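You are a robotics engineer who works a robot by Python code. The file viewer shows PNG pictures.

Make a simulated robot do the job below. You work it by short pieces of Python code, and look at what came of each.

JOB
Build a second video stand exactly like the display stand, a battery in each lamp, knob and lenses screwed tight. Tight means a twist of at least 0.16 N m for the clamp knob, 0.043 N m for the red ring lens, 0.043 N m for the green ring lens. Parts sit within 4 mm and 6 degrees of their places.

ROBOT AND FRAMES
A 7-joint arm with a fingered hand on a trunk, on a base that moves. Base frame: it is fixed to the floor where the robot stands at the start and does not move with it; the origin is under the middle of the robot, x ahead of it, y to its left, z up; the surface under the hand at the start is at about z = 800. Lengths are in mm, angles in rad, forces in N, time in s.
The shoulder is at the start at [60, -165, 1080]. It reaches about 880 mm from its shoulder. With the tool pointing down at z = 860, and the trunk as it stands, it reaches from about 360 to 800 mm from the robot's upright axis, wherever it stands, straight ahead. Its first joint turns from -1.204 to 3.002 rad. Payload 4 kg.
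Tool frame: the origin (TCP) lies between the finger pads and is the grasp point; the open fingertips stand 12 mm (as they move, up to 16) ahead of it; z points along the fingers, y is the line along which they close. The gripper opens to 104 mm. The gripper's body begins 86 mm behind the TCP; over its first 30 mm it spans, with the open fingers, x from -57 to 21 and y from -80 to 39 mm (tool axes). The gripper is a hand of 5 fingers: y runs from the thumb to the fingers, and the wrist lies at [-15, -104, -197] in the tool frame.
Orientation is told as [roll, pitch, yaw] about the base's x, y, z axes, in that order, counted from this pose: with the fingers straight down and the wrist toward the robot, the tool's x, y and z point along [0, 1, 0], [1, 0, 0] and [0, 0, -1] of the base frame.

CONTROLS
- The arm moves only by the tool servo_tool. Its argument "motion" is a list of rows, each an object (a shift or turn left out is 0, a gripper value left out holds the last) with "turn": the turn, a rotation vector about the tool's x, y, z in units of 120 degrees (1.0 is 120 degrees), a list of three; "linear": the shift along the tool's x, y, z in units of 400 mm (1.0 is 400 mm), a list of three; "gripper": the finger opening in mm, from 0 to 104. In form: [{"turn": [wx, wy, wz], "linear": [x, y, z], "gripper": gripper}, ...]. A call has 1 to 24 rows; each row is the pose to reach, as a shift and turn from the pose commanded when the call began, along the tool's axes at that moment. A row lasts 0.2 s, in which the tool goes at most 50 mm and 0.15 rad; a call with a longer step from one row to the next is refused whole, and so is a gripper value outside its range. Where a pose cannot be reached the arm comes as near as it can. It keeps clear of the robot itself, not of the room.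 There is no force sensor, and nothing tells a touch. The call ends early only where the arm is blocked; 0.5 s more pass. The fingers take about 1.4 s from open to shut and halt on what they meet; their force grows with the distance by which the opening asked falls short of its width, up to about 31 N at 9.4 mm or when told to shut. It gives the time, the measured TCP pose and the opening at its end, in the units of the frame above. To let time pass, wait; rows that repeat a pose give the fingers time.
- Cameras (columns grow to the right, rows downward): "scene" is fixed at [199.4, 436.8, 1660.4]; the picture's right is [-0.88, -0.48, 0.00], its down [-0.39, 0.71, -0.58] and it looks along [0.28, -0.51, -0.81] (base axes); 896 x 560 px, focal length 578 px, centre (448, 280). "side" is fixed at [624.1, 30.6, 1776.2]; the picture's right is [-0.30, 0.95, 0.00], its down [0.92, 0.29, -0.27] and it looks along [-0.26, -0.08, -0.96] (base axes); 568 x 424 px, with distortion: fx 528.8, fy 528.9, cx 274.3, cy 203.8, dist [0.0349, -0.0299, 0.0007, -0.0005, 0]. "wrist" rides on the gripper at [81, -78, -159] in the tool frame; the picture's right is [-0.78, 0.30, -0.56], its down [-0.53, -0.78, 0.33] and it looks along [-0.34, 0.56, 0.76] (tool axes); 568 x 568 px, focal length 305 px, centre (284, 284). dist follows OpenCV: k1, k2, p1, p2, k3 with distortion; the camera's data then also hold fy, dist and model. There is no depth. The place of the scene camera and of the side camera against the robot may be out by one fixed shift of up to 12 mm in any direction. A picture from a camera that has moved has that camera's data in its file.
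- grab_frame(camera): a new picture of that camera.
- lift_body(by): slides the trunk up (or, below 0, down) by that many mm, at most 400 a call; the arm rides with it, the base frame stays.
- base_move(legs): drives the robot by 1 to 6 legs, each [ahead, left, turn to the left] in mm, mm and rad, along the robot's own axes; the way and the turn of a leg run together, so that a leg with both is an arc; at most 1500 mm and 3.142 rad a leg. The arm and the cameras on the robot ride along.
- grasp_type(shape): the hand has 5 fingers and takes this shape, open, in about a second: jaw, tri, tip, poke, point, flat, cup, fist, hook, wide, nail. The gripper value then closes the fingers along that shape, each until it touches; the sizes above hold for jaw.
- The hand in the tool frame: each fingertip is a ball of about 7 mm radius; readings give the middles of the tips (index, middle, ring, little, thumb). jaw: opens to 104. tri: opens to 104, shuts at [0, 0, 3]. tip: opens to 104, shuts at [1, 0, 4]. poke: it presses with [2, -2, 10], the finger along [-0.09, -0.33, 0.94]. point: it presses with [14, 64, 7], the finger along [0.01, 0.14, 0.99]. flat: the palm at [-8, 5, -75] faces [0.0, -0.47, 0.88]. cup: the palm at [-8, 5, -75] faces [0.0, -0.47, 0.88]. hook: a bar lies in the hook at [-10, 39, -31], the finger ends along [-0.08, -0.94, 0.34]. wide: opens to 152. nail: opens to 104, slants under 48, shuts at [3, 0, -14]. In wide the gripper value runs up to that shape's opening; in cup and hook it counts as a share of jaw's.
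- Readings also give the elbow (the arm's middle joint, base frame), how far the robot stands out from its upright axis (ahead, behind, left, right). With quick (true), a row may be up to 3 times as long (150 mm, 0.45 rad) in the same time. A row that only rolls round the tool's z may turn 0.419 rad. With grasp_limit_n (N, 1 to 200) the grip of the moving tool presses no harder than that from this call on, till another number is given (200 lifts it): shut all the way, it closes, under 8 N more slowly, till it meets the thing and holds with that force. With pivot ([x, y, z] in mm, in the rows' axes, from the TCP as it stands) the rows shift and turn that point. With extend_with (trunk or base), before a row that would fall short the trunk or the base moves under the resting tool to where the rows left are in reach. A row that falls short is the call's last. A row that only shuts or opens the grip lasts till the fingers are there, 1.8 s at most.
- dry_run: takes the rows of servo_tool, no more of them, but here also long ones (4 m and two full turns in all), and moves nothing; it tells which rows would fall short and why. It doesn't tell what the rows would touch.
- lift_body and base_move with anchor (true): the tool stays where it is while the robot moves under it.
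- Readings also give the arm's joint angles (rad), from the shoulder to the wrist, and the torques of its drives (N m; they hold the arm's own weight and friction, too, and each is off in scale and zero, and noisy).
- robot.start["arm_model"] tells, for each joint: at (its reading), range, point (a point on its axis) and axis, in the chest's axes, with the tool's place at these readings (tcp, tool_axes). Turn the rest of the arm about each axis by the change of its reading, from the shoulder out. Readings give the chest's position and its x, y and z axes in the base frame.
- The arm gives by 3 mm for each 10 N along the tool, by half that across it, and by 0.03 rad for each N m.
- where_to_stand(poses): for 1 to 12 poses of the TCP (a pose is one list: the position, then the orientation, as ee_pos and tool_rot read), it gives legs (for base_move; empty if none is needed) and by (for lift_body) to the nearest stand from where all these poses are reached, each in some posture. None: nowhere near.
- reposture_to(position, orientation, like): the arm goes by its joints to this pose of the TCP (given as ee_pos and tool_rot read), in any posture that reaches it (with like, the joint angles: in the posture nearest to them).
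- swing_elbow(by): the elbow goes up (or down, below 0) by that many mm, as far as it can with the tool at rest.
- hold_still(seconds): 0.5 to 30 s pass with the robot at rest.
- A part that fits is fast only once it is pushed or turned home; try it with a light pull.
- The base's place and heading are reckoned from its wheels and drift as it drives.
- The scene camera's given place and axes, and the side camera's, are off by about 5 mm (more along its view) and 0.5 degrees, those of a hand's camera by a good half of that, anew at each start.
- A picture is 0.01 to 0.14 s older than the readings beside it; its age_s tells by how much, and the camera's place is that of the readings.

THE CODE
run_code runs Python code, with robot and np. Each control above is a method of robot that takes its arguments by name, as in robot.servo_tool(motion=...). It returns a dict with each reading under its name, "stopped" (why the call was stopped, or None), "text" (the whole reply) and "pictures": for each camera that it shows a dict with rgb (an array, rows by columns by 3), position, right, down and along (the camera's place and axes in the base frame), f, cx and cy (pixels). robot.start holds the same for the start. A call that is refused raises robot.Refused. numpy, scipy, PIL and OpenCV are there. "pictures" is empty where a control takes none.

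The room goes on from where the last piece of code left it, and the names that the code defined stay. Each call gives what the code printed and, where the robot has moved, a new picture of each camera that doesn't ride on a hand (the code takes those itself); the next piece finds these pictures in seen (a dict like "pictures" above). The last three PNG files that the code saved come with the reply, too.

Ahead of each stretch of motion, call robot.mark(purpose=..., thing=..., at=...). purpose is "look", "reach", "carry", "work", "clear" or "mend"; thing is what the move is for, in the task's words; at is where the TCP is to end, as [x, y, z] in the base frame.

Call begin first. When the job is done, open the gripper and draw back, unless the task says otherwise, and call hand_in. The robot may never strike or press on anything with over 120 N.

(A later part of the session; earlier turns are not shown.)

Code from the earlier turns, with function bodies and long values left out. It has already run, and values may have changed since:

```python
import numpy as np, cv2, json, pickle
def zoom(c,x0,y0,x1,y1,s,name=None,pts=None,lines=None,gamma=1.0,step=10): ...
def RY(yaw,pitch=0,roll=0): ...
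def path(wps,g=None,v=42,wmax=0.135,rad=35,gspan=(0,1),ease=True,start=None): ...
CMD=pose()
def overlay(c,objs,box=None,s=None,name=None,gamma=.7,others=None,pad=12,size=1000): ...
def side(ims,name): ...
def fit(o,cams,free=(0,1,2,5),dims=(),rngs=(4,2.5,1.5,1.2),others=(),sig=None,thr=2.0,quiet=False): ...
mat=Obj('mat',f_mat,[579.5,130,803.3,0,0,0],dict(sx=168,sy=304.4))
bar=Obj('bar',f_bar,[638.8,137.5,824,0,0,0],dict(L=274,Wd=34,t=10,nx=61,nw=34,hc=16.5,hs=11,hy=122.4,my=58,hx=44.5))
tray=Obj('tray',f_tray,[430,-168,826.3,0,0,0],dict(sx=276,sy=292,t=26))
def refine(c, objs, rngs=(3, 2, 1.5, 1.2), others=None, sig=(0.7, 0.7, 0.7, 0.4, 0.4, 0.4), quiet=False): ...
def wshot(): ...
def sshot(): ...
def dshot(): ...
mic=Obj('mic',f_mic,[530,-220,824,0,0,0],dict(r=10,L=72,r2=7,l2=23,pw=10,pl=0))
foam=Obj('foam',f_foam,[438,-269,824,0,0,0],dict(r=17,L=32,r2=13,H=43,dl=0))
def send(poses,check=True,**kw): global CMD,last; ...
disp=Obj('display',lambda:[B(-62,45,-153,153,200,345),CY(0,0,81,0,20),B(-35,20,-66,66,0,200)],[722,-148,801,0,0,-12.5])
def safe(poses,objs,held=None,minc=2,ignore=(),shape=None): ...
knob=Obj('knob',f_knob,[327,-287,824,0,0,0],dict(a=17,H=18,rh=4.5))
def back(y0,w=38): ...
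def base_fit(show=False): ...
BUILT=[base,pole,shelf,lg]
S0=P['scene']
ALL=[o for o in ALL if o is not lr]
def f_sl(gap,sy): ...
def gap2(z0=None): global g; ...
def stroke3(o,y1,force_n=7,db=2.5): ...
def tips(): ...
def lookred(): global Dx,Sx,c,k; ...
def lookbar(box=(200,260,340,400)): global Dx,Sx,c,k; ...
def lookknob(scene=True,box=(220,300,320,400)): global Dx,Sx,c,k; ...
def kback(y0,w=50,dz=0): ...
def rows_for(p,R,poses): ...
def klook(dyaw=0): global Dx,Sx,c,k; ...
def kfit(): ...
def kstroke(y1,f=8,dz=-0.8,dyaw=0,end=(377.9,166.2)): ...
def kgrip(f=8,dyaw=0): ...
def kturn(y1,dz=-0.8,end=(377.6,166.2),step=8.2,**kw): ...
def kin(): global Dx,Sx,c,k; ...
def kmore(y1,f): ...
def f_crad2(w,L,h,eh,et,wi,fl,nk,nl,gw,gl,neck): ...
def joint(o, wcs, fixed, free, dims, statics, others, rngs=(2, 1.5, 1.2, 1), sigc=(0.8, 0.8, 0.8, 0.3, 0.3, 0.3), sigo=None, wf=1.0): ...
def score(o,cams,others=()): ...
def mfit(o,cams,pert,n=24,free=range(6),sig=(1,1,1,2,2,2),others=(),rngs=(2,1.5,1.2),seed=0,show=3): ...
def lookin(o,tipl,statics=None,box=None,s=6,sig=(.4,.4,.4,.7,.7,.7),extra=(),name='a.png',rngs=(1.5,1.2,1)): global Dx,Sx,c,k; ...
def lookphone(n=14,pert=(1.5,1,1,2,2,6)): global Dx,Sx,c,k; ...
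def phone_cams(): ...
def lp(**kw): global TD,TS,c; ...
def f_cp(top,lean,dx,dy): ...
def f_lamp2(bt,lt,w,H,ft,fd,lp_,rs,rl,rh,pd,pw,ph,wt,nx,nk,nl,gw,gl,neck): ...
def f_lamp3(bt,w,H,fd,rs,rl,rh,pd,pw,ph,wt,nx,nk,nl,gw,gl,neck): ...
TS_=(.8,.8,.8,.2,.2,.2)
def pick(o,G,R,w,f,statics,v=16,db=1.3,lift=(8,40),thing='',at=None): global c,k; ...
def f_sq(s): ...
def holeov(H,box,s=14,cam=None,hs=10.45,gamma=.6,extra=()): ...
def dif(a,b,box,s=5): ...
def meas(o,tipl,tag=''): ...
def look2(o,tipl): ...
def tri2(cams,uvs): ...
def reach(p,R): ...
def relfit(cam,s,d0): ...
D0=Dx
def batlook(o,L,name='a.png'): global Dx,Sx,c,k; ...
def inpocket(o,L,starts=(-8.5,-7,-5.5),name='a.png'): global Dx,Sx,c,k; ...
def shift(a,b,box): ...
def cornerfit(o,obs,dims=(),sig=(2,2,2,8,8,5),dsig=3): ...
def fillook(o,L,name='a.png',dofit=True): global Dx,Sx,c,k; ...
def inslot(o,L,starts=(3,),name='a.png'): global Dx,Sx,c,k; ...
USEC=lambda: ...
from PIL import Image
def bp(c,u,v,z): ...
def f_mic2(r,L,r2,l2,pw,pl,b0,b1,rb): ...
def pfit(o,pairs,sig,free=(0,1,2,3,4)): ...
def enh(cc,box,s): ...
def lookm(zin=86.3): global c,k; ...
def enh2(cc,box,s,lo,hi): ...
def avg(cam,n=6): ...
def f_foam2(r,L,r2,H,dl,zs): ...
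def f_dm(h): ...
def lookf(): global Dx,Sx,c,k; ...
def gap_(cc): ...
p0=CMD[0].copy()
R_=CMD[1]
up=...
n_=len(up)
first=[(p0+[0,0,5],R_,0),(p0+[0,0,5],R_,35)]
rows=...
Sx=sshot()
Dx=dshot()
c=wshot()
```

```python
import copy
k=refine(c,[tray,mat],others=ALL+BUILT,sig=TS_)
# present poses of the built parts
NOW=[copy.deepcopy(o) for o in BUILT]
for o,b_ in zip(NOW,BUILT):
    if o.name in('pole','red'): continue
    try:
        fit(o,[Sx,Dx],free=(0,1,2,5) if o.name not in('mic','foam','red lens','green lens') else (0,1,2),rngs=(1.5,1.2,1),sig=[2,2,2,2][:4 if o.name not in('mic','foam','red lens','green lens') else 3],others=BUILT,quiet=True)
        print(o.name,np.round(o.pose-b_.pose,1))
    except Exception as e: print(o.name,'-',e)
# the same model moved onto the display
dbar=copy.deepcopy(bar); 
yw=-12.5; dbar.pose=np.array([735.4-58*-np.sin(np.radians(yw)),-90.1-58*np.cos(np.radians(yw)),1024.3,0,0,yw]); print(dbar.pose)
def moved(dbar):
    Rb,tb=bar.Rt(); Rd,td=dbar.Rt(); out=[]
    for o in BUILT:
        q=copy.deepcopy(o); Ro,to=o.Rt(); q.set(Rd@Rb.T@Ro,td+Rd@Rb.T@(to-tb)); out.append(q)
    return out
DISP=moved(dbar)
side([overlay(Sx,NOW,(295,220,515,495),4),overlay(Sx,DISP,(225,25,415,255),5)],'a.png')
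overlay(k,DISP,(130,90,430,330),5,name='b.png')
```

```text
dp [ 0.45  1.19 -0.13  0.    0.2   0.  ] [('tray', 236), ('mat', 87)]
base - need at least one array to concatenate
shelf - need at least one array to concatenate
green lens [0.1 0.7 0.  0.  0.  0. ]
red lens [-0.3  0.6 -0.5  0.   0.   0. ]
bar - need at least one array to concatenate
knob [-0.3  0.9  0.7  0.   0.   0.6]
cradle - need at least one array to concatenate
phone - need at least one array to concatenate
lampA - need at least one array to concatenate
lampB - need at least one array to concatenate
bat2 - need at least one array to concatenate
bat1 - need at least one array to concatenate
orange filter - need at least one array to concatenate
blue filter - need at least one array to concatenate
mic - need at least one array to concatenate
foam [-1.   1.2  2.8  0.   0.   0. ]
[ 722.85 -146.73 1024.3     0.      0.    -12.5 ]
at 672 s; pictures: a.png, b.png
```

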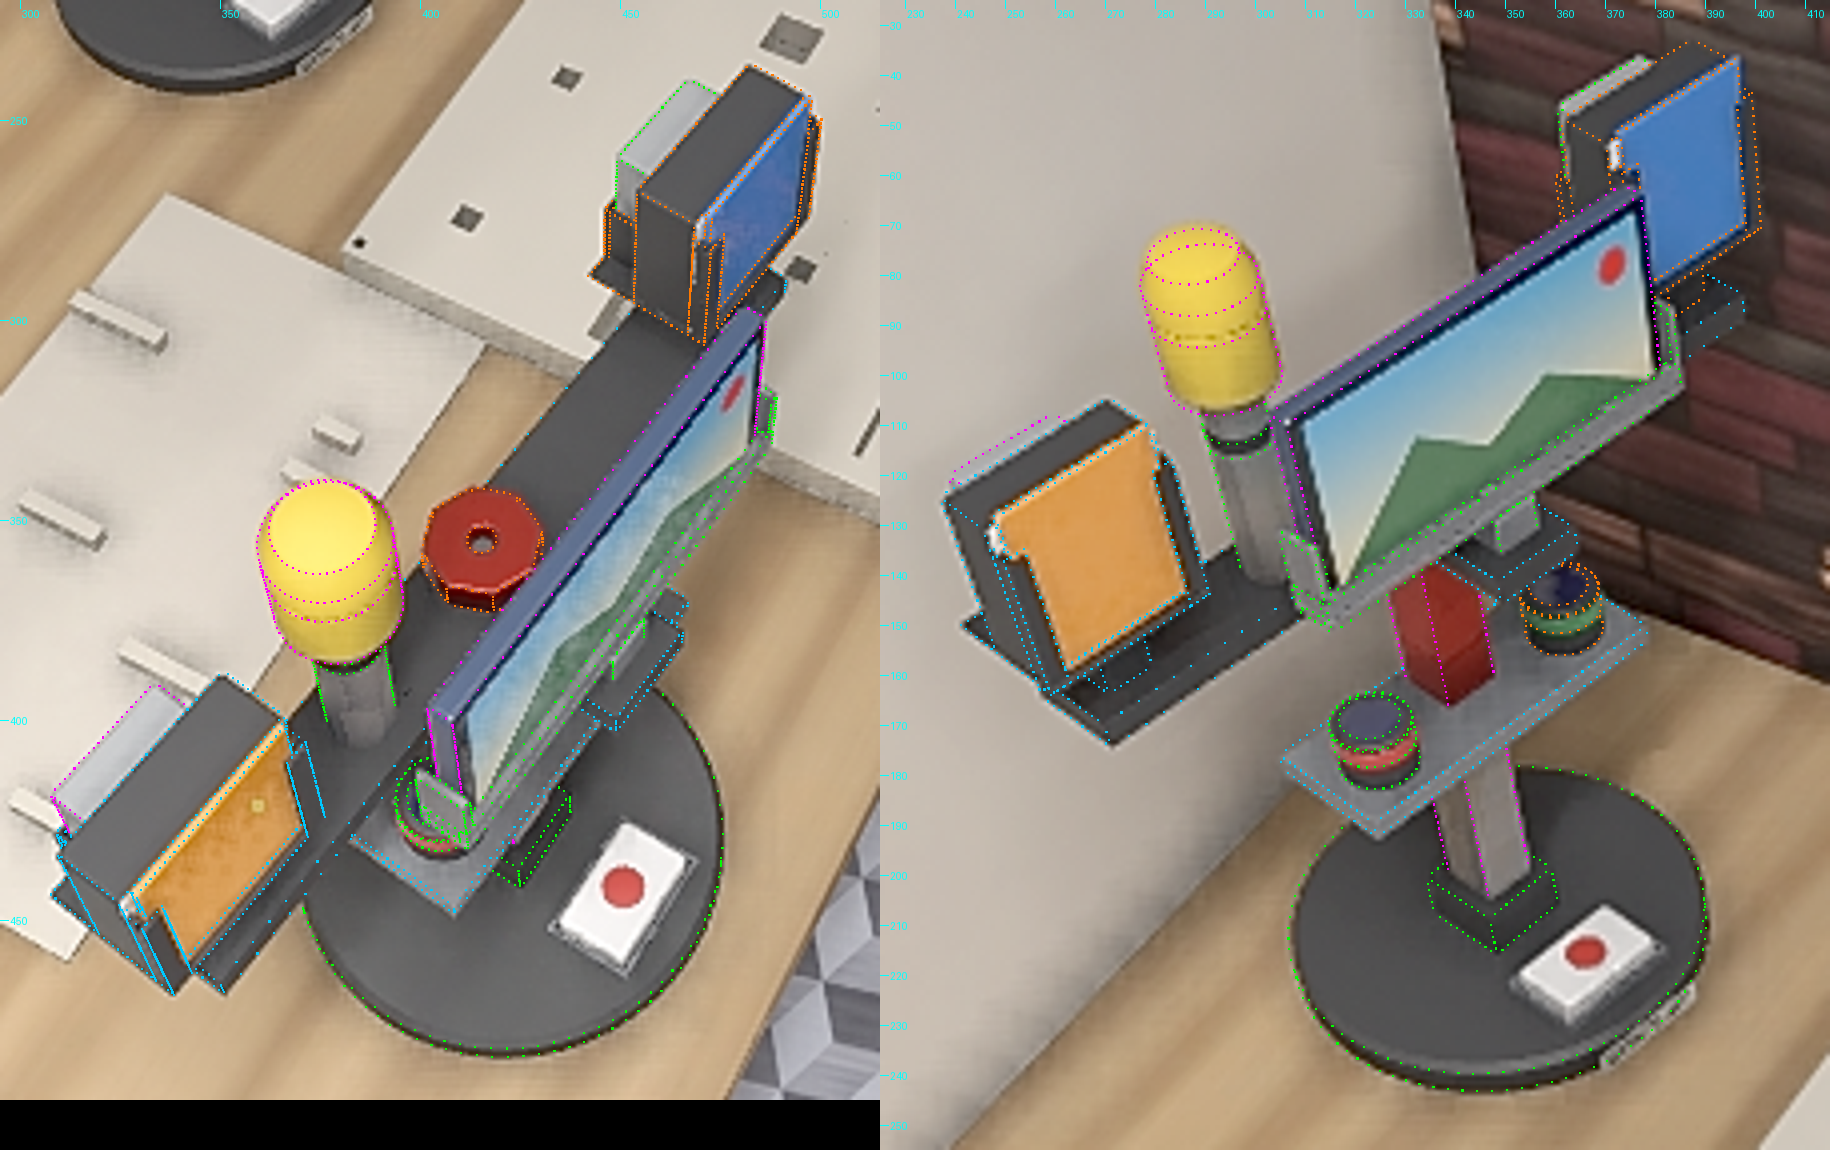

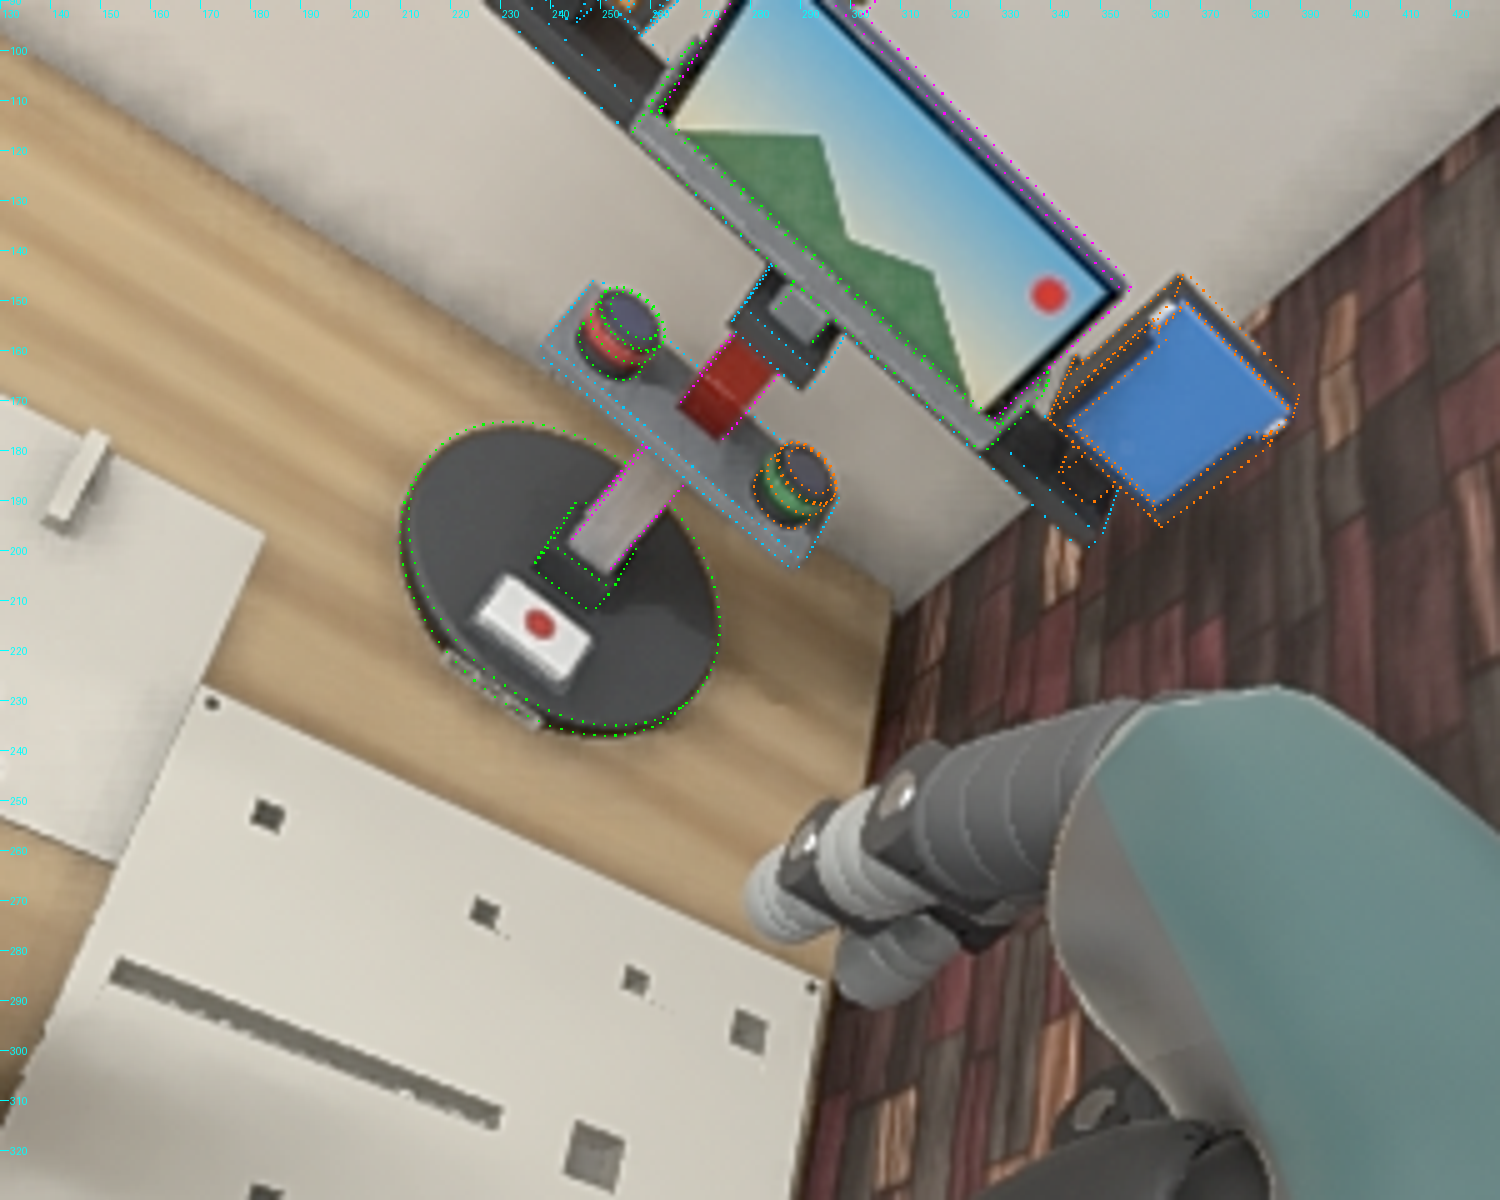

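```python
NOW=[copy.deepcopy(o) for o in BUILT]; DISP=moved(dbar); res={}
for L_,cams in ((NOW,[Sx,Dx]),(DISP,[Sx,Dx,k])):
    for o in L_:
        if o.name in('pole','red'): continue
        fr=(0,1,2) if o.name in('mic','foam','red lens','green lens','knob') else (0,1,2,5)
        try: fit(o,cams,free=fr,rngs=(1.5,1.2,1),sig=[2]*len(fr),others=L_,quiet=True)
        except Exception as e: print(o.name,'-',e)
bn=[o for o in NOW if o.name=='bar'][0]; bd=[o for o in DISP if o.name=='bar'][0]; print(bn.pose,bd.pose)
for a_,b_ in zip(NOW,DISP):
    la=bn.Rt()[0].T@(a_.pose[:3]-bn.pose[:3]); lb=bd.Rt()[0].T@(b_.pose[:3]-bd.pose[:3])
    print(f'{a_.name:14s}',np.round(la,1),np.round(lb,1),'diff',np.round(la-lb,1),'yaw',round((a_.pose[5]-bn.pose[5])-(b_.pose[5]-bd.pose[5]),1))
for nm,uv,L_ in (('new',(450.6,441.7),NOW),('display',(366.0,215.3),DISP)):
    b_=L_[0]; P_=bp(Sx,uv[0],uv[1],822.); print(nm,'remote button',np.round(b_.Rt()[0].T@(P_-b_.pose[:3]),1),b_.pose)
fo_=[o for o in NOW if o.name in('foam','mic')]
side([overlay(Sx,fo_,(350,330,405,415),10),overlay(Dx,fo_,(440,195,505,250),12)],'a.png')
```

```text
[ 377.88  168.19 1025.72    0.      0.     -6.79] [ 723.14 -146.23 1023.79    0.      0.    -12.48]
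base           [   0.    -0.2 -189.9] [  -1.1   -0.7 -188.3] diff [ 1.2  0.5 -1.7] yaw 3.5
pole           [   0.9   -0.5 -189.4] [   0.3   -0.5 -187.5] diff [ 0.7  0.  -1.9] yaw 0.0
shelf          [  0.1   0.2 -91.4] [ -0.4   0.  -89.7] diff [ 0.5  0.1 -1.7] yaw -0.6
green lens     [-11.5 -43.9 -91.1] [-13.3 -44.1 -89.4] diff [ 1.8  0.2 -1.8] yaw 0.0
red lens       [-11.6  44.  -91.5] [-13.   43.6 -89.4] diff [ 1.4  0.4 -2.1] yaw 0.0
red            [  0.2  -0.3 -72.1] [ -0.5  -0.3 -70.2] diff [ 0.7  0.  -1.9] yaw 0.0
bar            [0. 0. 0.] [0. 0. 0.] diff [0. 0. 0.] yaw 0.0
knob           [0.1 0.3 5.2] [-2.7  2.5 19.9] diff [  2.8  -2.2 -14.7] yaw 0.0
cradle         [-44.   -0.   14.1] [-44.3  -0.1  15.5] diff [ 0.3  0.1 -1.4] yaw 0.8
phone          [-44.6   0.9  88. ] [-44.8   0.9  87.5] diff [0.2 0.  0.5] yaw 0.4
lampA          [  0.2 122.1  77.9] [ -1.8 122.1  79.6] diff [ 2.  -0.  -1.7] yaw -1.2
lampB          [   0.  -121.8   77.9] [  -0.9 -121.3   79. ] diff [ 0.9 -0.4 -1.1] yaw 0.5
bat2           [  18.6 -121.8   71.5] [  18.5 -122.6   72.2] diff [ 0.1  0.8 -0.7] yaw -1.7
bat1           [ 18.  121.4  71.3] [ 17.5 121.6  73.2] diff [ 0.6 -0.3 -1.9] yaw -0.3
orange filter  [-13.  121.8  80.6] [-14.  122.1  82.8] diff [ 1.  -0.4 -2.2] yaw -0.4
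blue filter    [ -12.9 -120.9   81.1] [ -13.5 -121.9   83.3] diff [ 0.6  1.  -2.2] yaw 0.3
mic            [-1.  59.   2.3] [ 0.7 56.7 -0.3] diff [-1.7  2.2  2.5] yaw 0.0
foam           [ 0.1 58.1 70.7] [-0.2 57.8 71.6] diff [ 0.3  0.3 -0.9] yaw 0.0
new remote button [-48.2  -2.5 -13.8] [377.86 168.02 835.78   0.     0.    -4.62]
display remote button [-44.5  -4.3 -13.5] [ 721.87 -146.65  835.53    0.      0.    -13.77]
at 672 s; pictures: a.png
```

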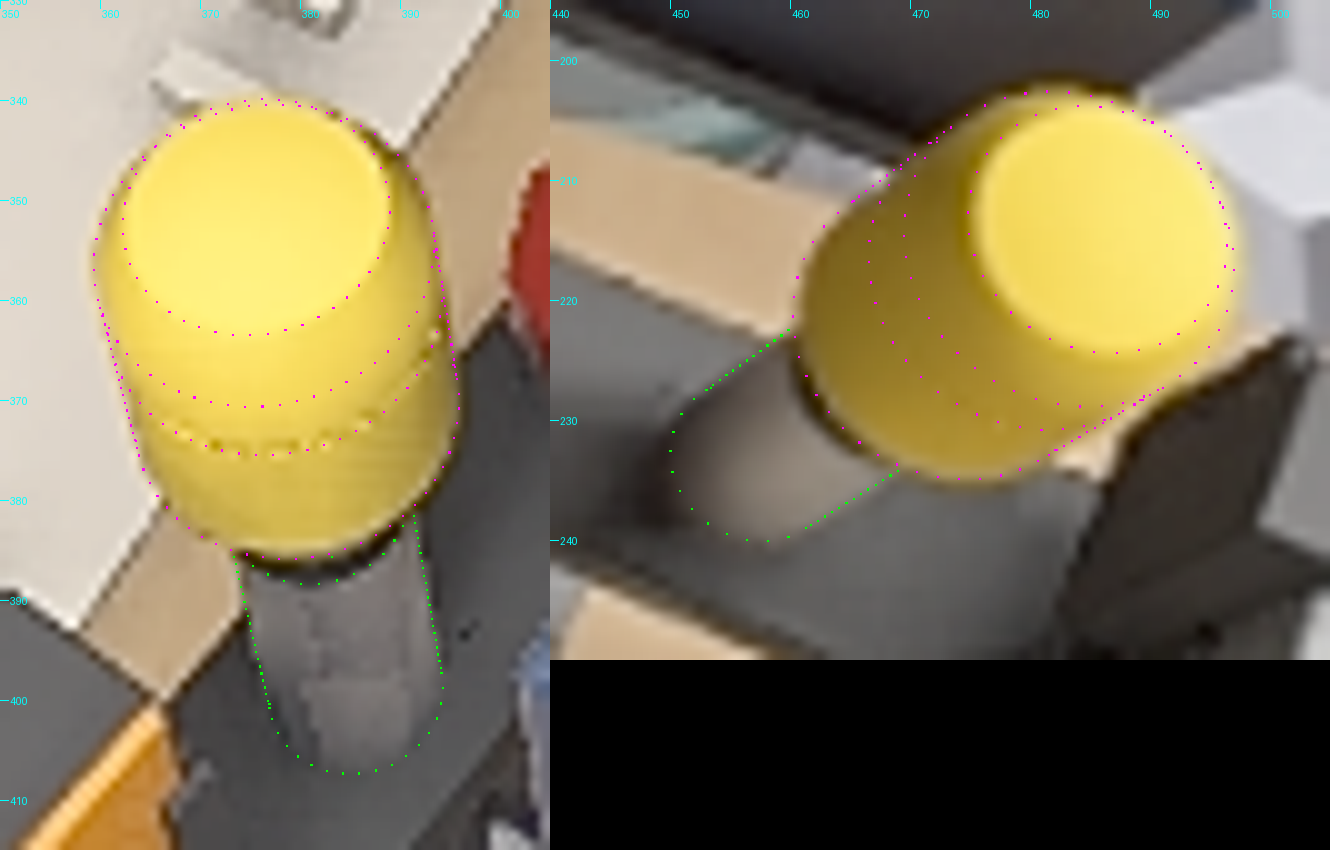

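```python
kd=copy.deepcopy(knob); best=[]
for y0 in range(0,45,9):
    kd.pose=np.array([722.6,-146.5,1030.3,0,0,y0]); fit(kd,[Dx],free=(0,1,5),rngs=(2,1.5,1),sig=[3,3,20],others=[kd],quiet=True); best.append(np.round(kd.pose,1).tolist())
print(best)
a_=Image.fromarray(S0['rgb']); b_=Image.fromarray(Sx['rgb'])
im=Image.new('RGB',(1792,560)); im.paste(a_,(0,0)); im.paste(b_,(896,0)); im.save('a.png')
a_=Image.fromarray(D0['rgb']); b_=Image.fromarray(Dx['rgb'])
im=Image.new('RGB',(1136,424)); im.paste(a_,(0,0)); im.paste(b_,(568,0)); im.resize((1704,636),Image.LANCZOS).save('b.png')
overlay(Dx,[kd],(95,360,155,420),12,name='c.png')
```

```text
[[722.9, -146.5, 1030.3, 0.0, 0.0, 3.8], [722.7, -146.6, 1030.3, 0.0, 0.0, 11.6], [722.8, -146.4, 1030.3, 0.0, 0.0, 17.5], [722.5, -146.6, 1030.3, 0.0, 0.0, 27.6], [722.8, -146.8, 1030.3, 0.0, 0.0, 36.6]]
at 672 s; pictures: a.png, b.png, c.png
```

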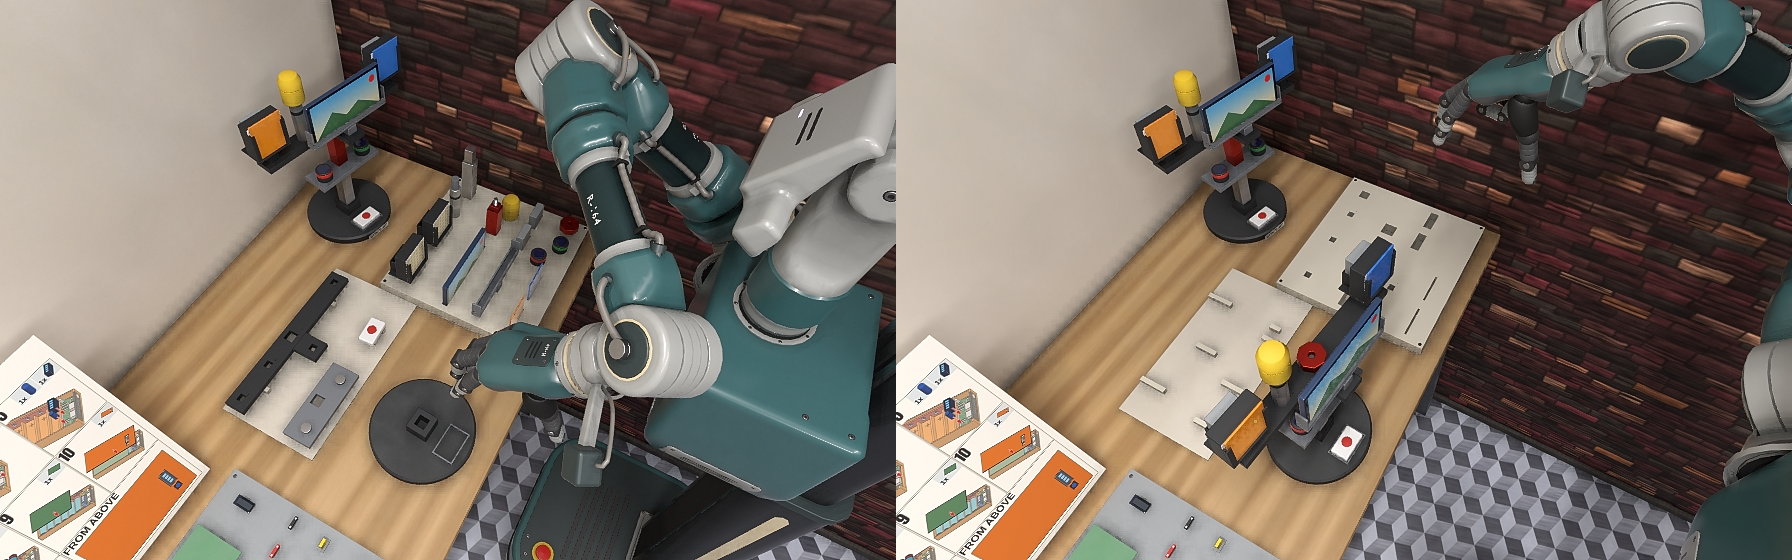

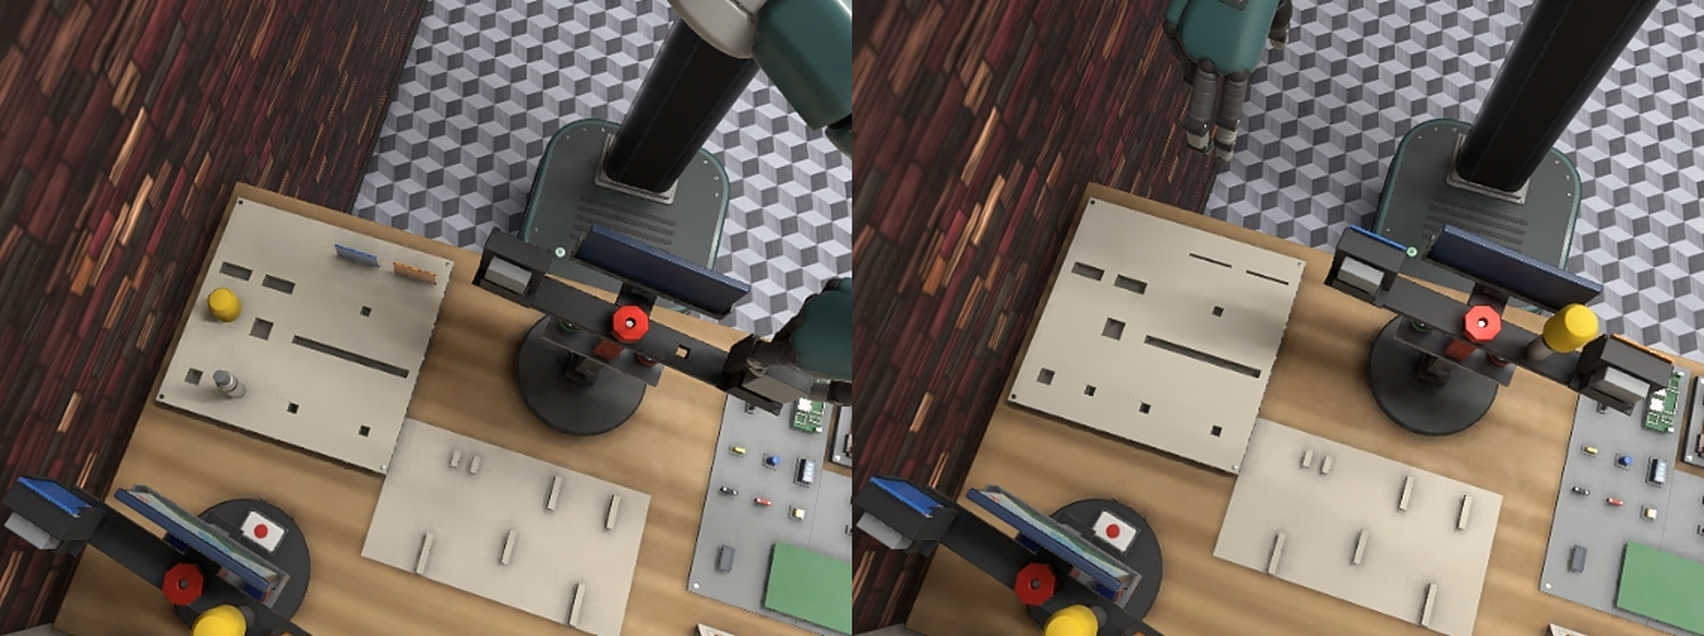

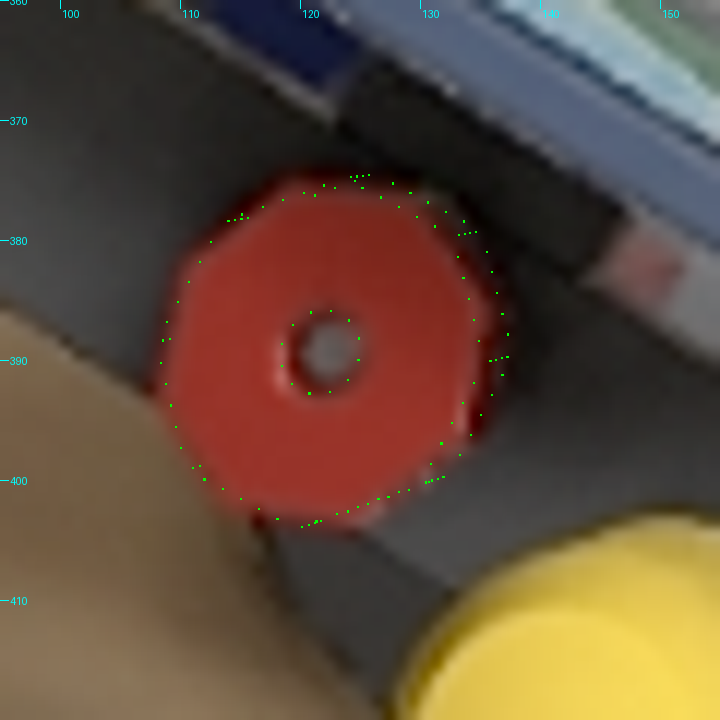

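Request:
hand_in()

```text
Handed in.
```

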